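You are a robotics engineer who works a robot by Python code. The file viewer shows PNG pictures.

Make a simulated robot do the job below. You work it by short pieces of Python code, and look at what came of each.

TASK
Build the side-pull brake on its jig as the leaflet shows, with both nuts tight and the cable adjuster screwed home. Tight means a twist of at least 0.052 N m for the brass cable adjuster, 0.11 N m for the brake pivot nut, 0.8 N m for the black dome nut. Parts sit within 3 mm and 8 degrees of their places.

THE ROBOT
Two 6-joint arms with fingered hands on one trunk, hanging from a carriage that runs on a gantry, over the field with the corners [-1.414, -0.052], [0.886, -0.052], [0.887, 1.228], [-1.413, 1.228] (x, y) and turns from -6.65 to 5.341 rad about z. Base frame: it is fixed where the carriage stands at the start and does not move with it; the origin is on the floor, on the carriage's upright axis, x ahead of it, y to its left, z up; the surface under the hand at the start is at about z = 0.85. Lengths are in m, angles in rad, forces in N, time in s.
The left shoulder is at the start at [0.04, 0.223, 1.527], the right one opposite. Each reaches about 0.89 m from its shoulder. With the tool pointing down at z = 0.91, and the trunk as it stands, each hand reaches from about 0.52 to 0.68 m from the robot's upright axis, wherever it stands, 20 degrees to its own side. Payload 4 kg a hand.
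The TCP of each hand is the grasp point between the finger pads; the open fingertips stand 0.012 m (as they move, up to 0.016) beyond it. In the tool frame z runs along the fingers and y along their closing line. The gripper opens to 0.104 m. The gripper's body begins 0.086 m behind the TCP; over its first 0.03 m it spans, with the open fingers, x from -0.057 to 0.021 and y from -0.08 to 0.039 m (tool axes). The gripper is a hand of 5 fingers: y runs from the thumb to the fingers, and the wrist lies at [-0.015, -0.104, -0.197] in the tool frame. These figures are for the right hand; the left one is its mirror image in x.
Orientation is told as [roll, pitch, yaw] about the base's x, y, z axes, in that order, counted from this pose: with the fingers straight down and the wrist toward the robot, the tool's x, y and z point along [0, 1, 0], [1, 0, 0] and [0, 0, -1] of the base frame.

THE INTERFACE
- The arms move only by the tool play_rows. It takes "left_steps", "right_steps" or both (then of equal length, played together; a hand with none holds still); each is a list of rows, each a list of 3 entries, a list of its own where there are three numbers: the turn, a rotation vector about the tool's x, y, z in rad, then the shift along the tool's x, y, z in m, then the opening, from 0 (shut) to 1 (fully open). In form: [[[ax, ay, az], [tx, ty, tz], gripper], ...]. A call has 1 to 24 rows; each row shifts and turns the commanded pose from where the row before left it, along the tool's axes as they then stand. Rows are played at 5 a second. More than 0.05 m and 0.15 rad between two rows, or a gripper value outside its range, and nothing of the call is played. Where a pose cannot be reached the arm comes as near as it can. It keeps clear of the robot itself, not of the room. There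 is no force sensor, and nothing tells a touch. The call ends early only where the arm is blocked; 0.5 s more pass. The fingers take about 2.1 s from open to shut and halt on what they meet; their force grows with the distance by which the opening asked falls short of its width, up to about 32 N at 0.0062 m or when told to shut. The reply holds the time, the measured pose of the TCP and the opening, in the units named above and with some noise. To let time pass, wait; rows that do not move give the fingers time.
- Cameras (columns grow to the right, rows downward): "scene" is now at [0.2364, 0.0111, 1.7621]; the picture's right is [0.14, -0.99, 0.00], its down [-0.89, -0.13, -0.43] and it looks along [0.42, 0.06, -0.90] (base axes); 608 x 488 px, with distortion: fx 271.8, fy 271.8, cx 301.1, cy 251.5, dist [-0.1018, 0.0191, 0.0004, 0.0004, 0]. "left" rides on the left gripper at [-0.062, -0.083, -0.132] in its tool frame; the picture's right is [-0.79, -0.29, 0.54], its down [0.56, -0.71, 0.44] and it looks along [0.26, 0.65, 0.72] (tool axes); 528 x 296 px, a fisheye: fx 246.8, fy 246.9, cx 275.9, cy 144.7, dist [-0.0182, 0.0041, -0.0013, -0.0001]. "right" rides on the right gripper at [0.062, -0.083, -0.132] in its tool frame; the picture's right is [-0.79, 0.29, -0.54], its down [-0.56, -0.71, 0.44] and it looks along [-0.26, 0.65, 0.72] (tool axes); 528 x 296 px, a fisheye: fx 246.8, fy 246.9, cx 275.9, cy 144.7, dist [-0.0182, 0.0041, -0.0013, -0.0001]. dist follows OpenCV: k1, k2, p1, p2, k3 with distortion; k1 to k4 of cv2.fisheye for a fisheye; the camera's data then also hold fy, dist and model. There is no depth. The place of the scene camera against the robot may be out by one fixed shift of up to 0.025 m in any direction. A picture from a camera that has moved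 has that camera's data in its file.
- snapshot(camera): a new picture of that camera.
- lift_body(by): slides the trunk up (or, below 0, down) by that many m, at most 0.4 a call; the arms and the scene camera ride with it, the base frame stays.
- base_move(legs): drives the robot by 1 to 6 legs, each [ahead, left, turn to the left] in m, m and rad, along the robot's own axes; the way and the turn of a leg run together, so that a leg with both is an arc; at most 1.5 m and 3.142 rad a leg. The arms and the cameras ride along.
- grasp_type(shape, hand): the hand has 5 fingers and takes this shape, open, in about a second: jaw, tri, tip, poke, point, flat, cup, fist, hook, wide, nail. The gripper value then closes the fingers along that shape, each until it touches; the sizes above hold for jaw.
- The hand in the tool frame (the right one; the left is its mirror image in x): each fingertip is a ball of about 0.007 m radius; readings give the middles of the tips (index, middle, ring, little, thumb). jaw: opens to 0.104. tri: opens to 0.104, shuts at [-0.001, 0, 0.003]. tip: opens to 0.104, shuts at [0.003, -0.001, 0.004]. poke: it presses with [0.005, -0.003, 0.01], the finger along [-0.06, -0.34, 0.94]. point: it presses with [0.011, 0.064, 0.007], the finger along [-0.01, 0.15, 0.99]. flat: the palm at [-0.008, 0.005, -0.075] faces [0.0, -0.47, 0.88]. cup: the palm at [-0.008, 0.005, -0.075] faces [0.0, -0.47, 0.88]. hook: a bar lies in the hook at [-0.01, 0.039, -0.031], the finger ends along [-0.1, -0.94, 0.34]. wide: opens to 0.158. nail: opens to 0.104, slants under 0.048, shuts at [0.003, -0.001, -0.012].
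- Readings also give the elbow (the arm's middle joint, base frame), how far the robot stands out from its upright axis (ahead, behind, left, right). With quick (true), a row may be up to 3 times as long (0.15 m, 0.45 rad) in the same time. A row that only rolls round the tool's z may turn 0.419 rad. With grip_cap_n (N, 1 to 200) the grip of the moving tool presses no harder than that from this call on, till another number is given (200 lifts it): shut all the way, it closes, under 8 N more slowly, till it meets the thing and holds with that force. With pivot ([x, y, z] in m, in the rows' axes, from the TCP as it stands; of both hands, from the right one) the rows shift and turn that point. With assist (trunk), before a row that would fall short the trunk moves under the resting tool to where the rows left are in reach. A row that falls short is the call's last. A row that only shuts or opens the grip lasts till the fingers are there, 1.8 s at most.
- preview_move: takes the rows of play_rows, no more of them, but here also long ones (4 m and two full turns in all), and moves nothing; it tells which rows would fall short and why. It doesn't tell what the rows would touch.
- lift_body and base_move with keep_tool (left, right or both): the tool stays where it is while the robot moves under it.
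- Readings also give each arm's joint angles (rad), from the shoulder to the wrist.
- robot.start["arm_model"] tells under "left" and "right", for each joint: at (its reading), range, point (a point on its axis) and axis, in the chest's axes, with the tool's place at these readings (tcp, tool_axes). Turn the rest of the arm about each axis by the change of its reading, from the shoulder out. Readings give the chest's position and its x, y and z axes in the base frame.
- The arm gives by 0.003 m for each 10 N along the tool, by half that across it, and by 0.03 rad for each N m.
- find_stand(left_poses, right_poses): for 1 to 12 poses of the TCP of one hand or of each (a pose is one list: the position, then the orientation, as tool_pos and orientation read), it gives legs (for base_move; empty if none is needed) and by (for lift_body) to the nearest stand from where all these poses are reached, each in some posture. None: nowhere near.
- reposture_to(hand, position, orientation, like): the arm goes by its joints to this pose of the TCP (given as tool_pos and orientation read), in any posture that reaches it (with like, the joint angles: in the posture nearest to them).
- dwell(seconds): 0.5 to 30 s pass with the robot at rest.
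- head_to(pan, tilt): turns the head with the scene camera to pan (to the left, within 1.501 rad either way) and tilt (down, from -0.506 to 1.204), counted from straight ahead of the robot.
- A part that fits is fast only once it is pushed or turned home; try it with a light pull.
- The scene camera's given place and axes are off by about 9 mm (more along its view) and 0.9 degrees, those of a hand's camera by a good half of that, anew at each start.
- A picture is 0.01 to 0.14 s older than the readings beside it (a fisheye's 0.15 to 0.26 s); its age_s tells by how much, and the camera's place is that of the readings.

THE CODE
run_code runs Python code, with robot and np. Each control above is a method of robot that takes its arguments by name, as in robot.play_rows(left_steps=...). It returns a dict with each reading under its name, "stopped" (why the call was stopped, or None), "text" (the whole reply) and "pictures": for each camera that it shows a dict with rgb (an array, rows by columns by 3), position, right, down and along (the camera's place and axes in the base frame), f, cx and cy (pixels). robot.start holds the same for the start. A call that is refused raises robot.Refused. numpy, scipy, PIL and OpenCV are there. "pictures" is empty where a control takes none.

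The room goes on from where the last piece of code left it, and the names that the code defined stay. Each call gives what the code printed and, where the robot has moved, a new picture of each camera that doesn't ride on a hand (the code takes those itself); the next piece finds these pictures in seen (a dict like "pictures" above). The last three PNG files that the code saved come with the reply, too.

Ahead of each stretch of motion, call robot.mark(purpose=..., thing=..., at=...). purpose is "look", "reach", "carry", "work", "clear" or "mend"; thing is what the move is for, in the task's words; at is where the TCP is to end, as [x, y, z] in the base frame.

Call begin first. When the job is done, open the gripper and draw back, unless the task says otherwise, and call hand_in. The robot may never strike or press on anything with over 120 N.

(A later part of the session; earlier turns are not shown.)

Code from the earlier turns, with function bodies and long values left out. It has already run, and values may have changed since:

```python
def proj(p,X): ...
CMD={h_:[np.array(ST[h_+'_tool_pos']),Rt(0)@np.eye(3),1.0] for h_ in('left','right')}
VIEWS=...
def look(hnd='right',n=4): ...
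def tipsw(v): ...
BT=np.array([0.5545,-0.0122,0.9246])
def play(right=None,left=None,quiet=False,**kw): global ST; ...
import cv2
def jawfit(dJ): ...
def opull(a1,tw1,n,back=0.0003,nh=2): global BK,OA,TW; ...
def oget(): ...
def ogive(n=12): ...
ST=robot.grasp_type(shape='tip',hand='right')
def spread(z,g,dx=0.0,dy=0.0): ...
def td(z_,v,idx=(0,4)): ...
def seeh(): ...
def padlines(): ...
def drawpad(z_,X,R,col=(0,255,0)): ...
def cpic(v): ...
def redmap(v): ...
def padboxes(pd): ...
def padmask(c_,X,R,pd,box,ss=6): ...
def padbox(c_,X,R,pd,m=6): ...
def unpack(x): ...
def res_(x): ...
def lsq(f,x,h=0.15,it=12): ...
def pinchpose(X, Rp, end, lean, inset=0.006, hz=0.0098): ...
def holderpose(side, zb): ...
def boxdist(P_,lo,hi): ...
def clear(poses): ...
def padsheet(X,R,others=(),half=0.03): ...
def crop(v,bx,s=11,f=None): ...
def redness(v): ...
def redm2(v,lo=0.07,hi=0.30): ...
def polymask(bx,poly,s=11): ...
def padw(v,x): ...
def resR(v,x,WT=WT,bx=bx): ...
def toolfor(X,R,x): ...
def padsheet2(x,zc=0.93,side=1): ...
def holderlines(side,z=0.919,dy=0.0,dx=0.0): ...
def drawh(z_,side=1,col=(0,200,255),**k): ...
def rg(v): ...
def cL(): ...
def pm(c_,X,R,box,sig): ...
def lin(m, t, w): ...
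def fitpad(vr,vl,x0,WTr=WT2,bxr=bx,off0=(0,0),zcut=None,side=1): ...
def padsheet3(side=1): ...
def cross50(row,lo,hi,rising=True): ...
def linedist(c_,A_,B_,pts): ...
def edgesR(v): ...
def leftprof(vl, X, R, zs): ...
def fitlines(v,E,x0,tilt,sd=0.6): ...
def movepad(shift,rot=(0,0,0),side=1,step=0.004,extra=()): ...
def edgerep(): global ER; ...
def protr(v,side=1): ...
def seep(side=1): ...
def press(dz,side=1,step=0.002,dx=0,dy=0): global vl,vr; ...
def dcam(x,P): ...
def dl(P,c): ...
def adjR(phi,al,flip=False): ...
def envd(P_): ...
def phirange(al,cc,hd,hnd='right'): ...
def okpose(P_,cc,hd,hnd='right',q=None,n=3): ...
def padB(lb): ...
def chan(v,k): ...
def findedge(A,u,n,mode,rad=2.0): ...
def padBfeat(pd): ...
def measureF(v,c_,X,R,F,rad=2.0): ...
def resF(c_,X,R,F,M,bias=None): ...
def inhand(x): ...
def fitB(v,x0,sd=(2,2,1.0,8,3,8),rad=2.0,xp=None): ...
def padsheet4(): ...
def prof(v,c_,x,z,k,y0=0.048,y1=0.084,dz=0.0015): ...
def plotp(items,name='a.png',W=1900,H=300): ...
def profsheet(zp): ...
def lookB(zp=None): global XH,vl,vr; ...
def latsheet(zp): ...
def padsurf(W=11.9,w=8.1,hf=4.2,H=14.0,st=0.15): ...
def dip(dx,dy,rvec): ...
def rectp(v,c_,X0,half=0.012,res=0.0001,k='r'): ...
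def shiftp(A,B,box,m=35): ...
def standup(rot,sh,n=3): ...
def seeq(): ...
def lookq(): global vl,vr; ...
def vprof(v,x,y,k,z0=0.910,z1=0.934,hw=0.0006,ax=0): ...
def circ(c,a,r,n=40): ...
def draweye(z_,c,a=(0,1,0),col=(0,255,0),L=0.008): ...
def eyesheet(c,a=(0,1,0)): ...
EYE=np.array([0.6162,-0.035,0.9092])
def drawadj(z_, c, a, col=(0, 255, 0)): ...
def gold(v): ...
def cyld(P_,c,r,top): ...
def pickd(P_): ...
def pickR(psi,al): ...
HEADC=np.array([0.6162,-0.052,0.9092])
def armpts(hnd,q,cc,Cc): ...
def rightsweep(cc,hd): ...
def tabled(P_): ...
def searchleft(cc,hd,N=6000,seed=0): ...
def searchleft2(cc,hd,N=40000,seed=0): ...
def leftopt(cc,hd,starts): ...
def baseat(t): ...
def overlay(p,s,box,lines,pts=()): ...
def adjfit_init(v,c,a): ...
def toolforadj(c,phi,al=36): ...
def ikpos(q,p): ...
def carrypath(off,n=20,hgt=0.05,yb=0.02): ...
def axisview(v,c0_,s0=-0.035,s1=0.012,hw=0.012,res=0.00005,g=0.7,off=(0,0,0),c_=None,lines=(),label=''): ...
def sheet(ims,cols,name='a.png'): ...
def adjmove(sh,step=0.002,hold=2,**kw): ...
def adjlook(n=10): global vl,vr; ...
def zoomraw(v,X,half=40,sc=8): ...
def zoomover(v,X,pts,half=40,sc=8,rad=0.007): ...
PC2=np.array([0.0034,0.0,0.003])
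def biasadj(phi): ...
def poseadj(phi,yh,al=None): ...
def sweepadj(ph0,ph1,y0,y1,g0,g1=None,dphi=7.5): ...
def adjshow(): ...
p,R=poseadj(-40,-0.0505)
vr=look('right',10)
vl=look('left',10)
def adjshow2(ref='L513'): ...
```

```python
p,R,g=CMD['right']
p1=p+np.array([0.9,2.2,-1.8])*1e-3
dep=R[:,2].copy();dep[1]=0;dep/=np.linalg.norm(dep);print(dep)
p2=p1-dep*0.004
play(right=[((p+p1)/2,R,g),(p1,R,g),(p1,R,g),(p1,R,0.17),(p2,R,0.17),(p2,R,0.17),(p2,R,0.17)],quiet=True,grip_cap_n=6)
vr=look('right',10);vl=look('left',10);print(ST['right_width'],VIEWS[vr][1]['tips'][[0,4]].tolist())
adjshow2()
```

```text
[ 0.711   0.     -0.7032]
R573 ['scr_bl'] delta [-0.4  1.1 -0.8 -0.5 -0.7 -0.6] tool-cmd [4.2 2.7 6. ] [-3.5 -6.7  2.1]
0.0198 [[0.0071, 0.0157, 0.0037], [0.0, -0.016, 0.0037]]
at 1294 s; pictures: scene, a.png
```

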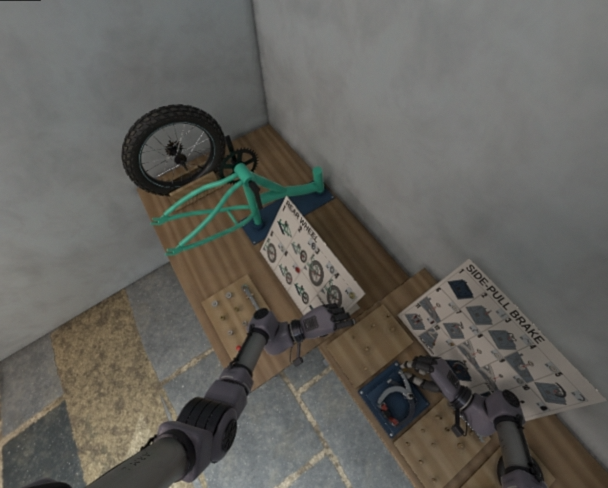

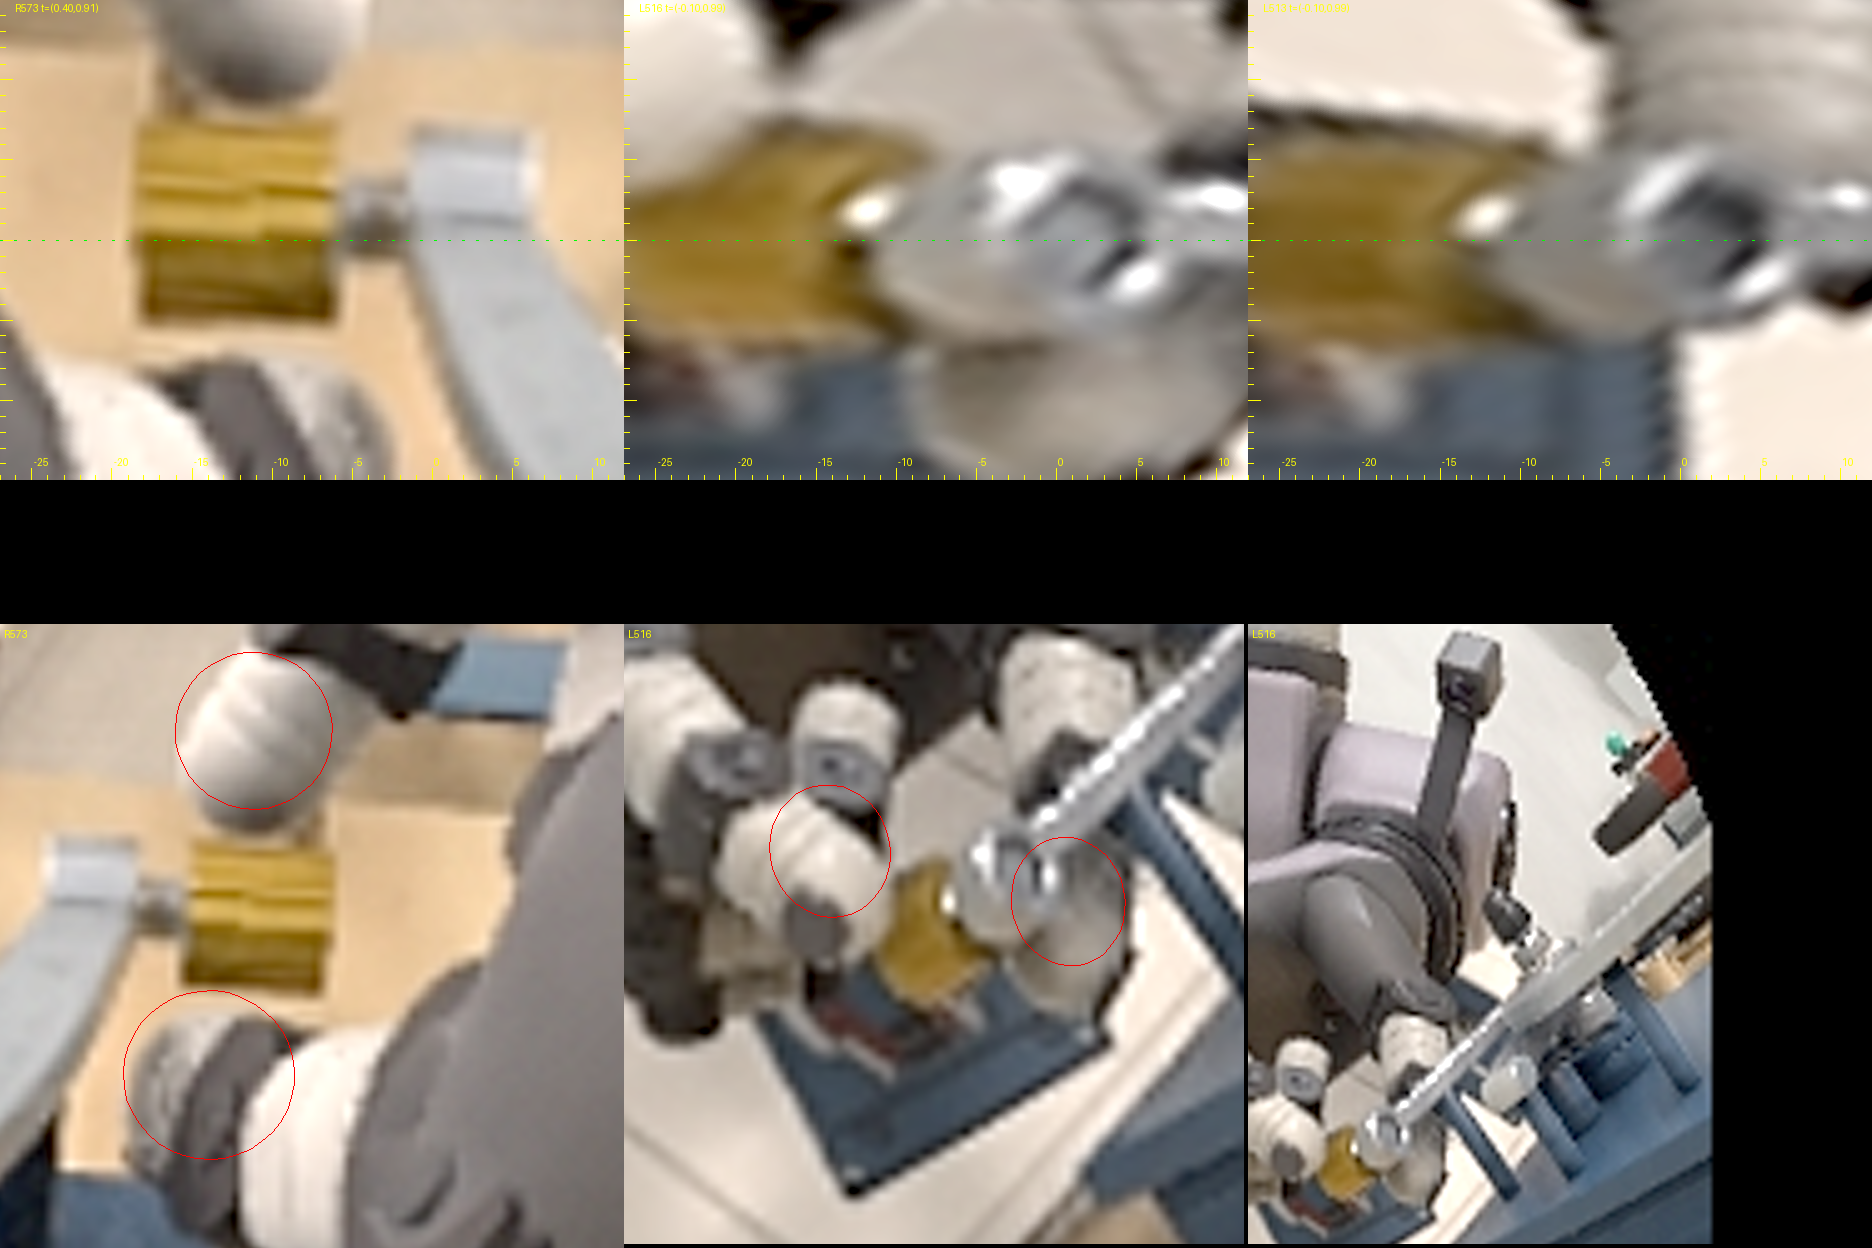

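```python
p,R,g=CMD['right'];cc_=p+R@PC2;print(cc_)
B40=(np.array([0.6162,-0.0472,0.9092])-cc_)*1000;print(B40)
BT_=[(-40,B40),(0,np.array([5.6,0.3,2.3])),(75,np.array([5.6,0.3,2.3]))]
play(right=[(p,R,0.09)]+sweepadj(-40,15,-0.0470,-0.0463,0.09,dphi=8)+[poseadj(15,-0.0463)+(0.09,)]*2,quiet=True,grip_cap_n=4);PHI=15
vr=look('right',10);vl=look('left',10);print(ST['right_width'],VIEWS[vr][1]['tips'][[0,4]].tolist())
adjshow2()
```

```text
[ 0.6104 -0.0479  0.9073]
[5.844  0.7    1.8872]
R574 ['scr_fl'] delta [-1.  -0.5 -0.5  0.4 -0.6 -0.2] tool-cmd [6.  2.3 7.1] [-4.9 -9.7  3.8]
0.0106 [[0.007, 0.0115, 0.003], [-0.0003, -0.0109, 0.003]]
at 1296 s; pictures: scene, a.png
```

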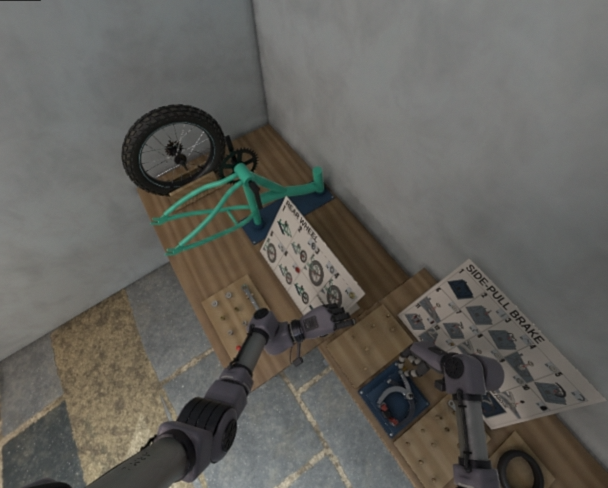

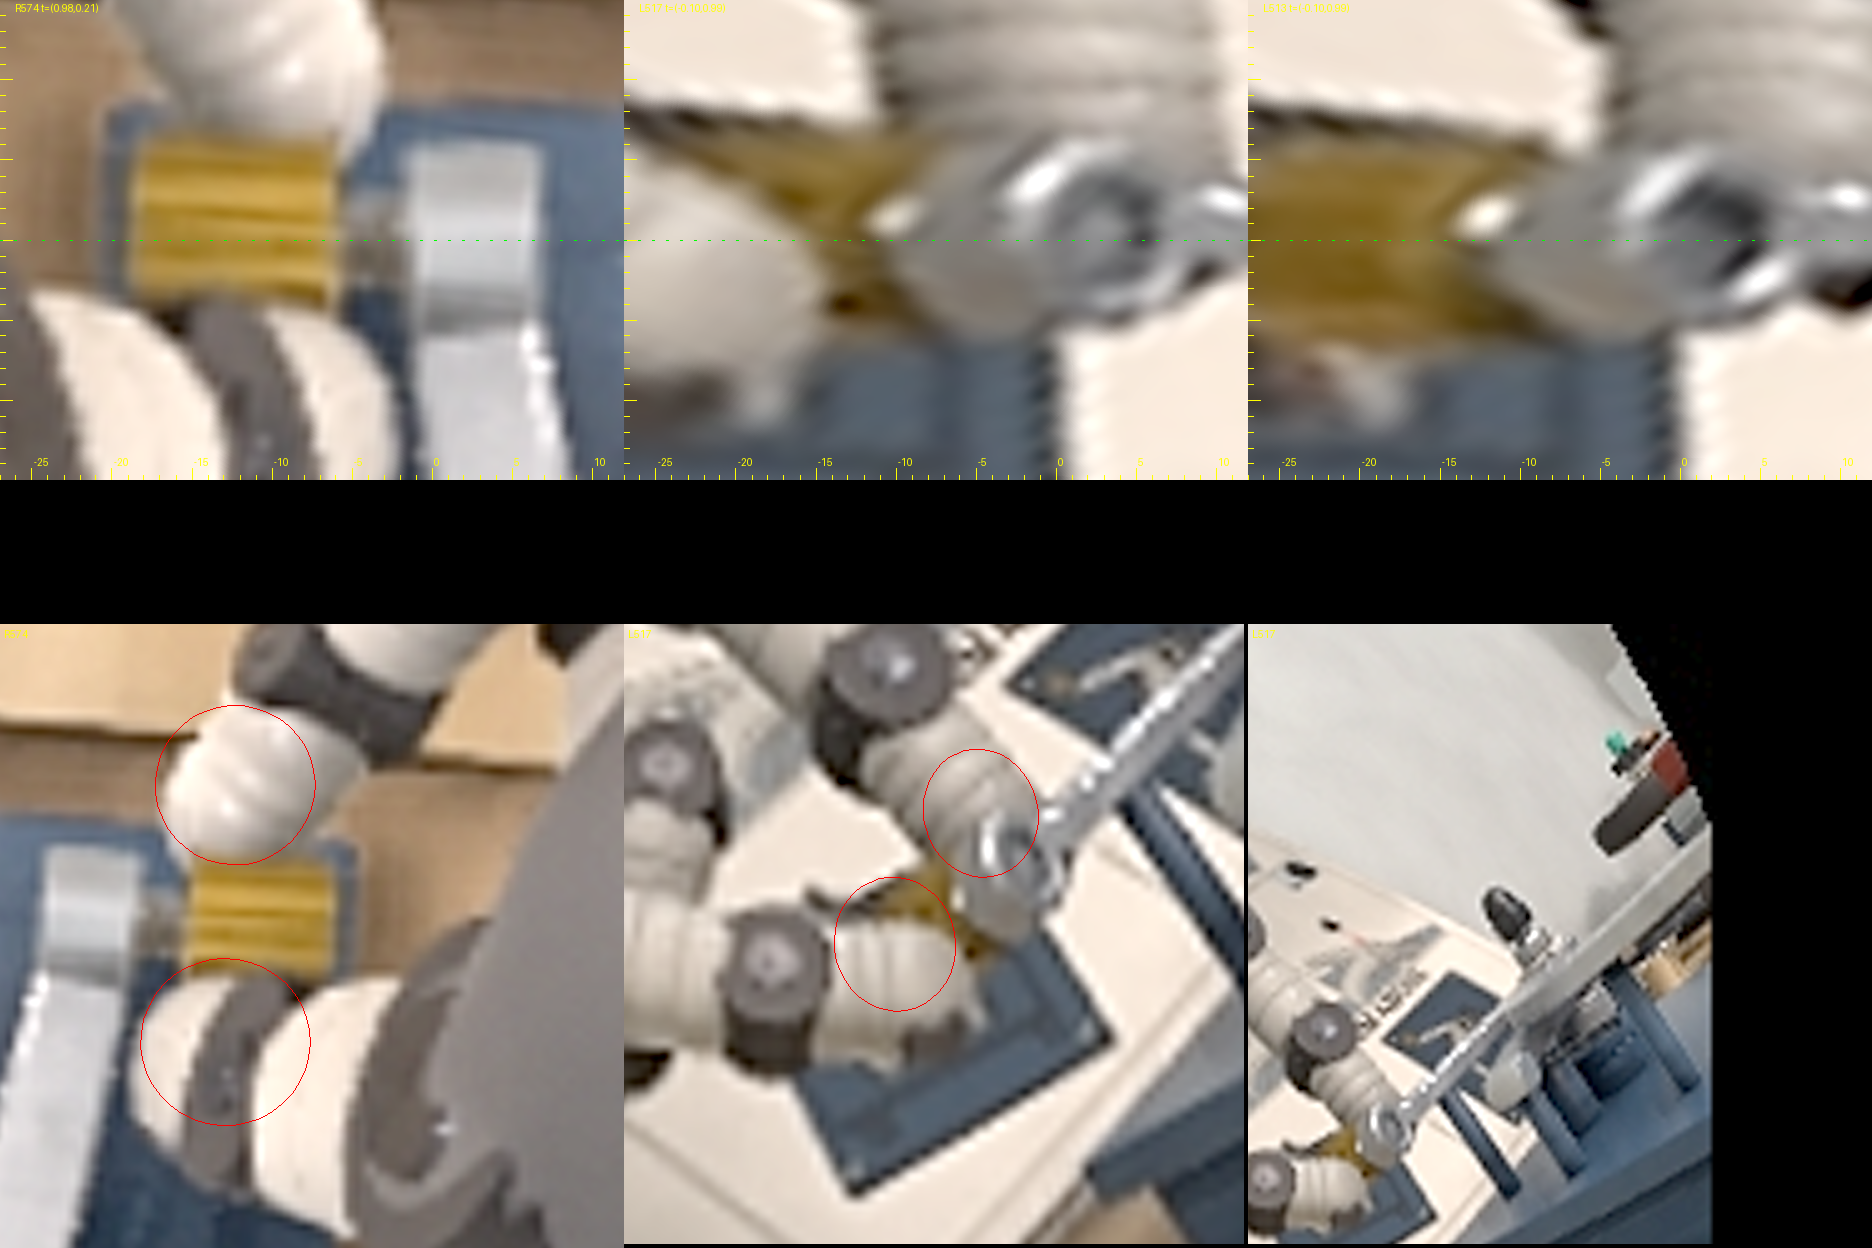

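```python
play(right=sweepadj(15,72,-0.0465,-0.0470,0.09,dphi=8.2)+[poseadj(72,-0.047)+(0.09,)]*2,quiet=True,grip_cap_n=4);PHI=72
vr=look('right',10);vl=look('left',10);print(ST['right_width'],VIEWS[vr][1]['tips'][[0,4]].tolist())
adjshow2()
```

```text
R575 [] delta [0. 0. 0. 0. 0. 0.] tool-cmd [5.  2.9 5.7] [-7.3 -5.3  3.3]
0.012 [[0.0063, 0.0108, 0.0041], [-0.0003, -0.0122, 0.0032]]
at 1298 s; pictures: scene, a.png
```

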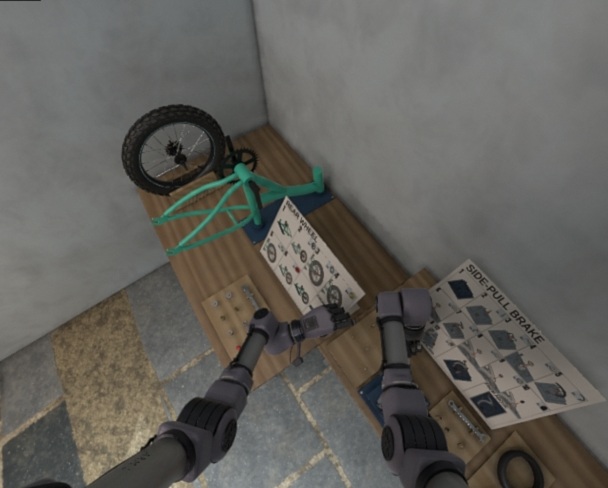

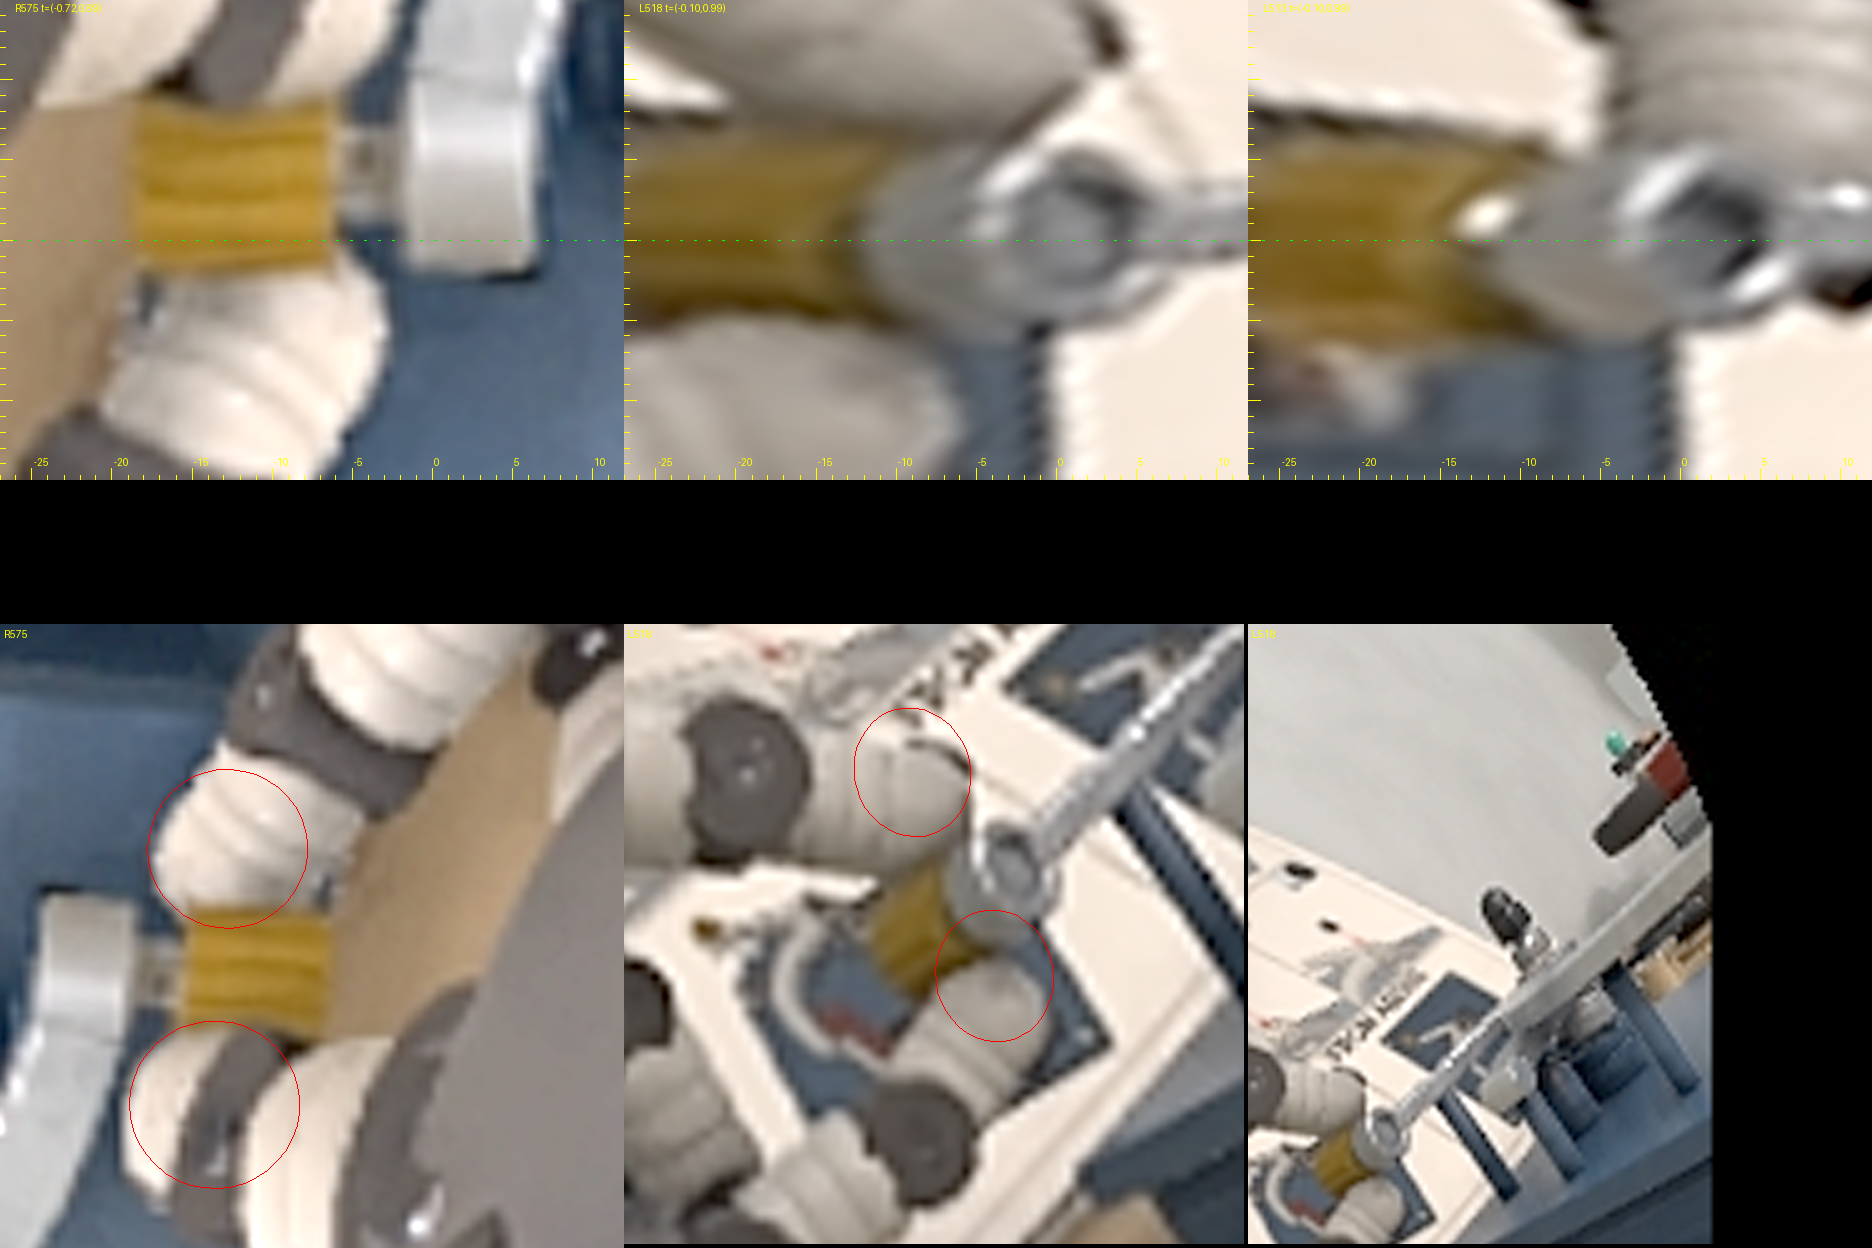

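```python
BT_=[(-40,B40),(0,np.array([5.6,0.3,2.3])),(15,np.array([5.6,0.3,2.3])),(75,np.array([4.0,0.3,2.5]))]
p,R,g=CMD['right']
YH=-0.0492
play(right=[(p,R,0.19)]+sweepadj(72,-40,-0.0485,YH,0.19,dphi=8.2)+[poseadj(-40,YH)+(0.19,)]*2,quiet=True,grip_cap_n=4);PHI=-40
vr=look('right',10);vl=look('left',10);print(ST['right_width'],VIEWS[vr][1]['tips'][[0,4]].tolist())
adjshow2()
```

```text
R576 ['scr_bl'] delta [-0.8  0.9 -1.3 -0.5 -1.1 -0.5] tool-cmd [4.5 2.6 4.9] [-3.8 -3.3 -1.4]
0.0214 [[0.0069, 0.0165, 0.0039], [0.0005, -0.0179, 0.003]]
at 1303 s; pictures: scene, a.png
```

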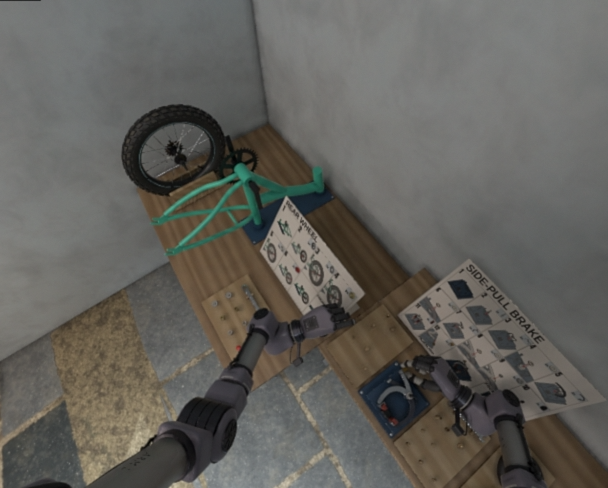

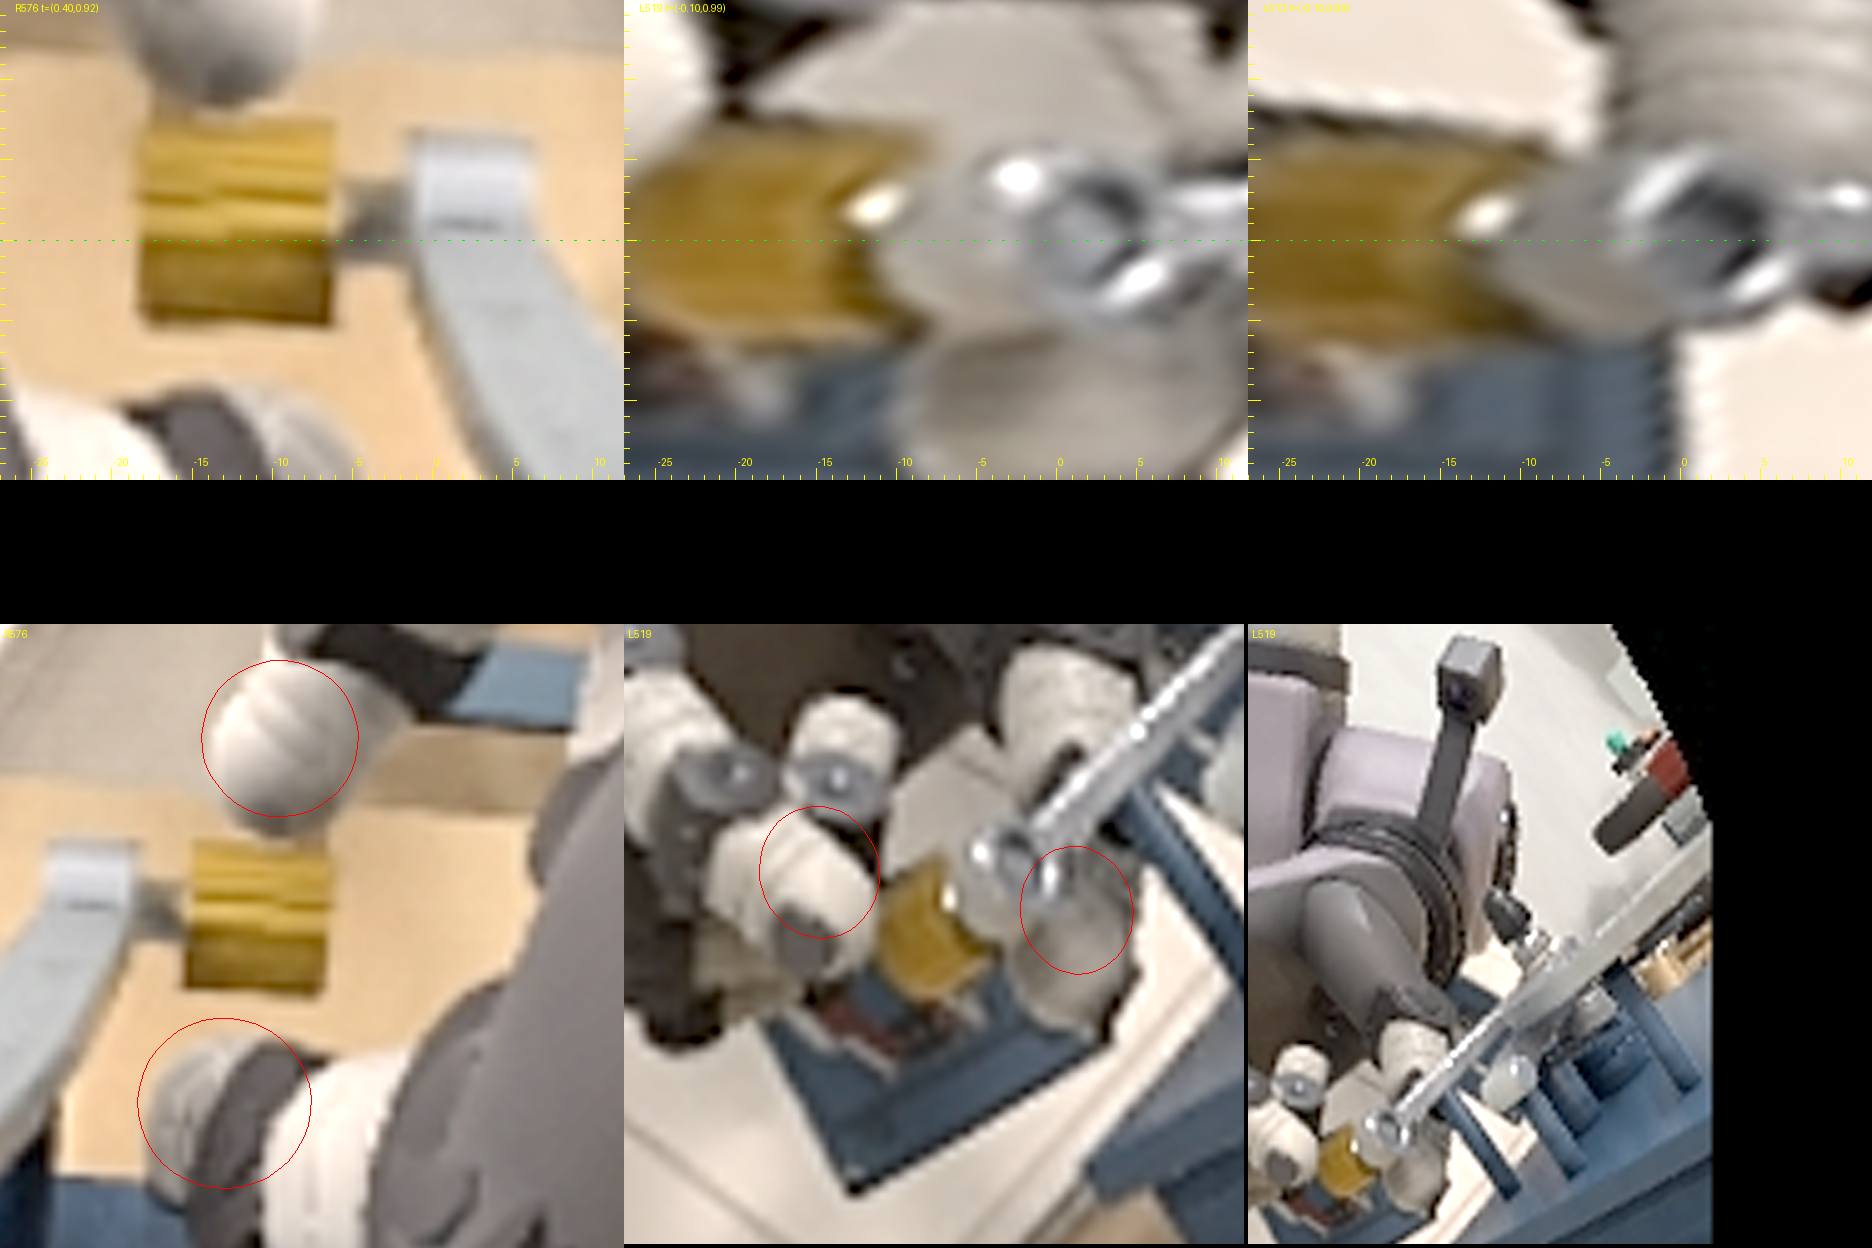

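```python
def axisarr(v,s0=-0.025,s1=0.012,hw=0.012,res=0.00005):
    c_=cpic(v);O=np.array(EYE);n=c_['position']-O;n[1]=0;n/=np.linalg.norm(n);tv=np.cross(n,[0,1,0]);tv*=np.sign(tv[2]+tv[0]*0.5)
    S_=np.arange(s0,s1,res);T_=np.arange(hw,-hw,-res);ss,tt=np.meshgrid(S_,T_);P_=O+ss[...,None]*np.array([0,1.,0])+tt[...,None]*tv
    u_=np.array(proj(c_,P_.reshape(-1,3))).reshape(ss.shape+(2,)).astype(np.float32)
    return cv2.remap(np.array(VIEWS[v][1]['rgb'],np.float32),u_[...,0],u_[...,1],cv2.INTER_CUBIC),S_*1e3,T_*1e3
import matplotlib
def gapprof(v,t0,t1):
    im,S_,T_=axisarr(v);m=(T_>=t0)&(T_<=t1);return S_,im[m].mean(0)
def edge_at(S_,y,a,b,sign):
    dy=np.gradient(y)*sign;m=(S_>a)&(S_<b);i=np.argmax(np.where(m,dy,-1e9));w=(np.abs(S_-S_[i])<1.0)&(dy>0.4*dy[i]);return float((S_[w]*dy[w]).sum()/dy[w].sum())
def gapm(v):
    im,S_,T_=axisarr(v)
    m=(S_>-15)&(S_<-8);b=im[:,m,2].mean(1)
    dark=np.where((b<0.5*(b.min()+np.median(b[:20])))&(np.abs(T_-1.5)<9))[0];tc=0.5*(T_[dark[0]]+T_[dark[-1]])
    S_,pr=gapprof(v,tc+3.6,tc+4.8);bl=pr[:,2]
    hr=edge_at(S_,bl,-22,-11,-1);hf=edge_at(S_,bl,hr+10,hr+14,1)
    rb=pr[:,2]-pr[:,0];ef=edge_at(S_,rb,3,10,-1);eb=edge_at(S_,rb,ef-9.5,ef-6.5,1)
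    return dict(tc=round(tc,2),hr=round(hr,2),hf=round(hf,2),eb=round(eb,2),ef=round(ef,2),gap=round(((ef+eb)-(hr+hf))/2-10,2))
for v in ['R571','R573','R576']:print(v,gapm(v))
```

```text
Traceback (most recent call last):
  File "code778", line 6, in <module>
    import matplotlib
ModuleNotFoundError: No module named 'matplotlib'
at 1303 s; pictures: none, as the robot has not moved
```

```python
def gapprof(v,t0,t1):
    im,S_,T_=axisarr(v);m=(T_>=t0)&(T_<=t1);return S_,im[m].mean(0)
def edge_at(S_,y,a,b,sign):
    dy=np.gradient(y)*sign;m=(S_>a)&(S_<b);i=np.argmax(np.where(m,dy,-1e9));w=(np.abs(S_-S_[i])<1.0)&(dy>0.4*dy[i]);return float((S_[w]*dy[w]).sum()/dy[w].sum())
def gapm(v,tc=None):
    im,S_,T_=axisarr(v)
    if tc is None:
        m=(S_>-14)&(S_<-8);b=im[:,m,2].mean(1)/im[:,m,0].mean(1)
        dark=np.where((b<0.45)&(np.abs(T_-1.5)<9))[0];tc=0.5*(T_[dark[0]]+T_[dark[-1]])
    S_,pr=gapprof(v,tc+3.4,tc+4.4);bl=pr[:,2]
    hr=edge_at(S_,bl,-22,-11,-1);hf=edge_at(S_,bl,hr+10,hr+14,1)
    rb=pr[:,2]-pr[:,0];ef=edge_at(S_,rb,3,10,-1);eb=edge_at(S_,rb,ef-9.5,ef-6.5,1)
    return dict(tc=round(float(tc),2),hr=round(hr,2),hf=round(hf,2),eb=round(eb,2),ef=round(ef,2),gap=round(((ef+eb)-(hr+hf))/2-10,2))
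for v in ['R571','R573','R576']:print(v,gapm(v))
```

```text
R571 {'tc': 2.03, 'hr': -17.96, 'hf': -5.28, 'eb': -0.04, 'ef': 8.13, 'gap': 5.66}
R573 {'tc': 1.18, 'hr': -18.68, 'hf': -5.96, 'eb': -1.56, 'ef': 6.58, 'gap': 4.83}
R576 {'tc': 1.05, 'hr': -18.67, 'hf': -6.03, 'eb': -1.67, 'ef': 6.55, 'gap': 4.79}
at 1303 s; pictures: none, as the robot has not moved
```

```python
RETC=np.array([0.5,0,1.4])*1e-3
def adjstroke(yh,push=0.0012,g=0.09,cap=4,ph0=-40,ph1=72,hold=0):
    p,R=poseadj(ph0,yh)
    P_=[(p+RETC,R,g)]
    S_=sweepadj(ph0,ph1,yh,yh,g,dphi=8.2)
    for i,(p,R,g_) in enumerate(S_):
        P_.append((p+RETC*max(0,1-(i+1)/3)+np.array([0,push*min(1,(i+1)/2),0]),R,g_))
    play(right=P_+[P_[-1]]*hold,quiet=True,grip_cap_n=cap)
    print('stroke end width',ST['right_width'],[ST['right_fingertips'][k] for k in (0,4)])
def adjreturn(yh,ph1=72,ph0=-40,g=0.19):
    p,R,_=CMD['right'];y0=(p+R@PC2+biasadj(ph1))[1]
    S_=sweepadj(ph1,ph0,y0,yh,g,dphi=8.2);P_=[(p,R,g)]
    for i,(p,R,g_) in enumerate(S_):P_.append((p+RETC*min(1,(i+1)/len(S_)*1.5),R,g_))
    play(right=P_+[P_[-1]]*2,quiet=True)
def adjcheck(show_=True):
    global vr,vl
    vr=look('right',10);vl=look('left',10)
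    try:print(vr,gapm(vr))
    except Exception as e:print('gap?',e)
    if show_:adjshow2()
p,R=poseadj(-40,YH);play(right=[(p+RETC,R,0.19)],quiet=True)
adjstroke(YH,hold=1);vr_=look('right',6);vl_=look('left',6)
adjreturn(YH);adjcheck()
sheet([axisview(vr_,EYE,s0=-0.027,s1=0.012,hw=0.015,res=0.0000625,lines=(0,)),axisview(vl_,EYE,s0=-0.027,s1=0.012,hw=0.015,res=0.0000625,lines=(0,)),zoomover(vr_,HEADC,tipsw(vr_)[[0,4]],30,8)],3,'b.png')
```

```text
stroke end width 0.011 [[0.0055, 0.0105, 0.0043], [0.0003, -0.0134, 0.0031]]
R577 ['scr_bl'] delta [-0.4 -1.6  0.4  1.1 -0.5 -0.6] tool-cmd [7.6 2.1 5.4] [-3.4 -6.1  7.8]
R578 [] delta [0. 0. 0. 0. 0. 0.] tool-cmd [6.3 3.3 5.5] [-3.5 -6.1  3.9]
R578 {'tc': 2.48, 'hr': -15.63, 'hf': -3.14, 'eb': 0.4, 'ef': 8.48, 'gap': 3.82}
at 1312 s; pictures: scene, a.png, b.png
```

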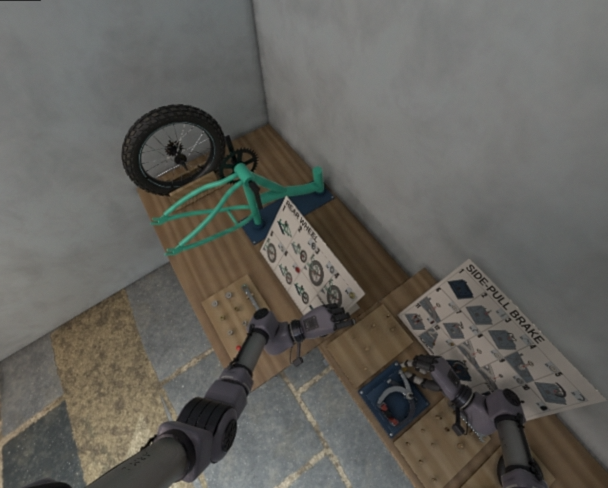

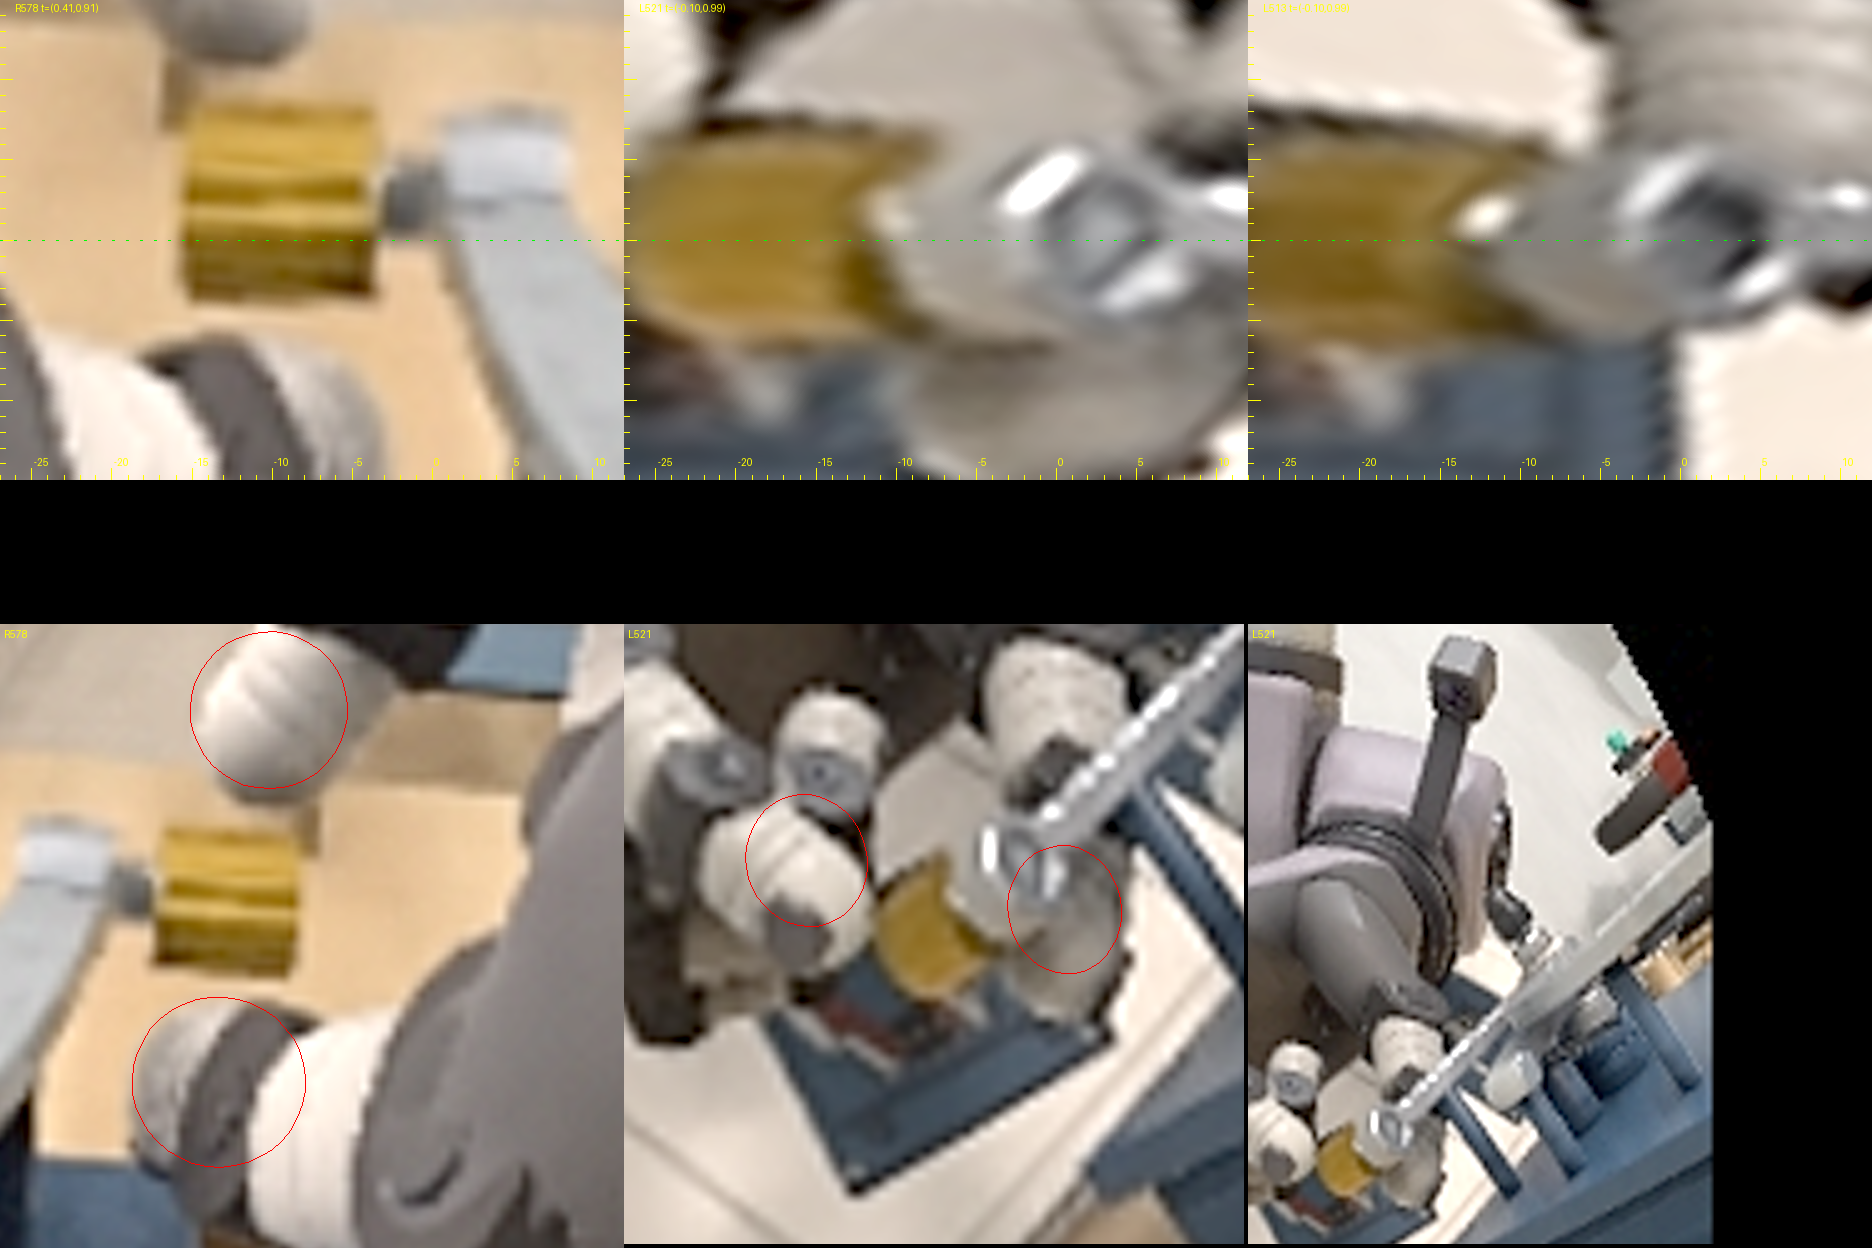

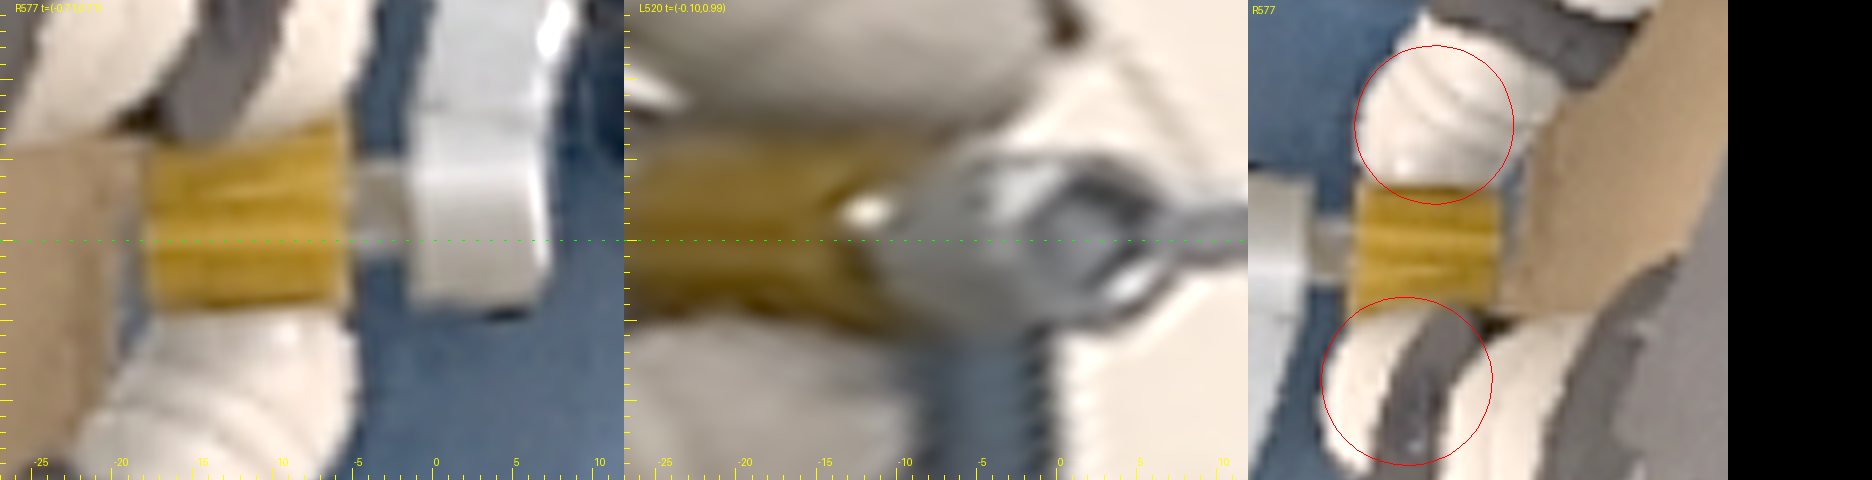

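```python
for k in range(2):
    adjstroke(YH,push=0.0010);adjreturn(YH);adjcheck(k==1)
```

```text
stroke end width 0.0092 [[0.0061, 0.0109, 0.0043], [-0.0001, -0.0129, 0.0033]]
R579 ['scr_bl'] delta [-0.8  1.  -1.3 -0.5 -1.2 -0.6] tool-cmd [5.8 2.  4.5] [-2.  -5.9  2.3]
R579 {'tc': 0.9, 'hr': -18.41, 'hf': -5.13, 'eb': -1.17, 'ef': 6.59, 'gap': 4.48}
stroke end width 0.0125 [[0.0062, 0.0107, 0.003], [0.001, -0.013, 0.002]]
R580 ['scr_bl'] delta [-0.5  1.  -0.8 -0.5 -0.8 -0.6] tool-cmd [5.1 1.  4.1] [ -1.3 -10.2   3. ]
R580 {'tc': 1.08, 'hr': -18.71, 'hf': -4.56, 'eb': -1.25, 'ef': 6.96, 'gap': 4.49}
at 1329 s; pictures: scene, a.png
```

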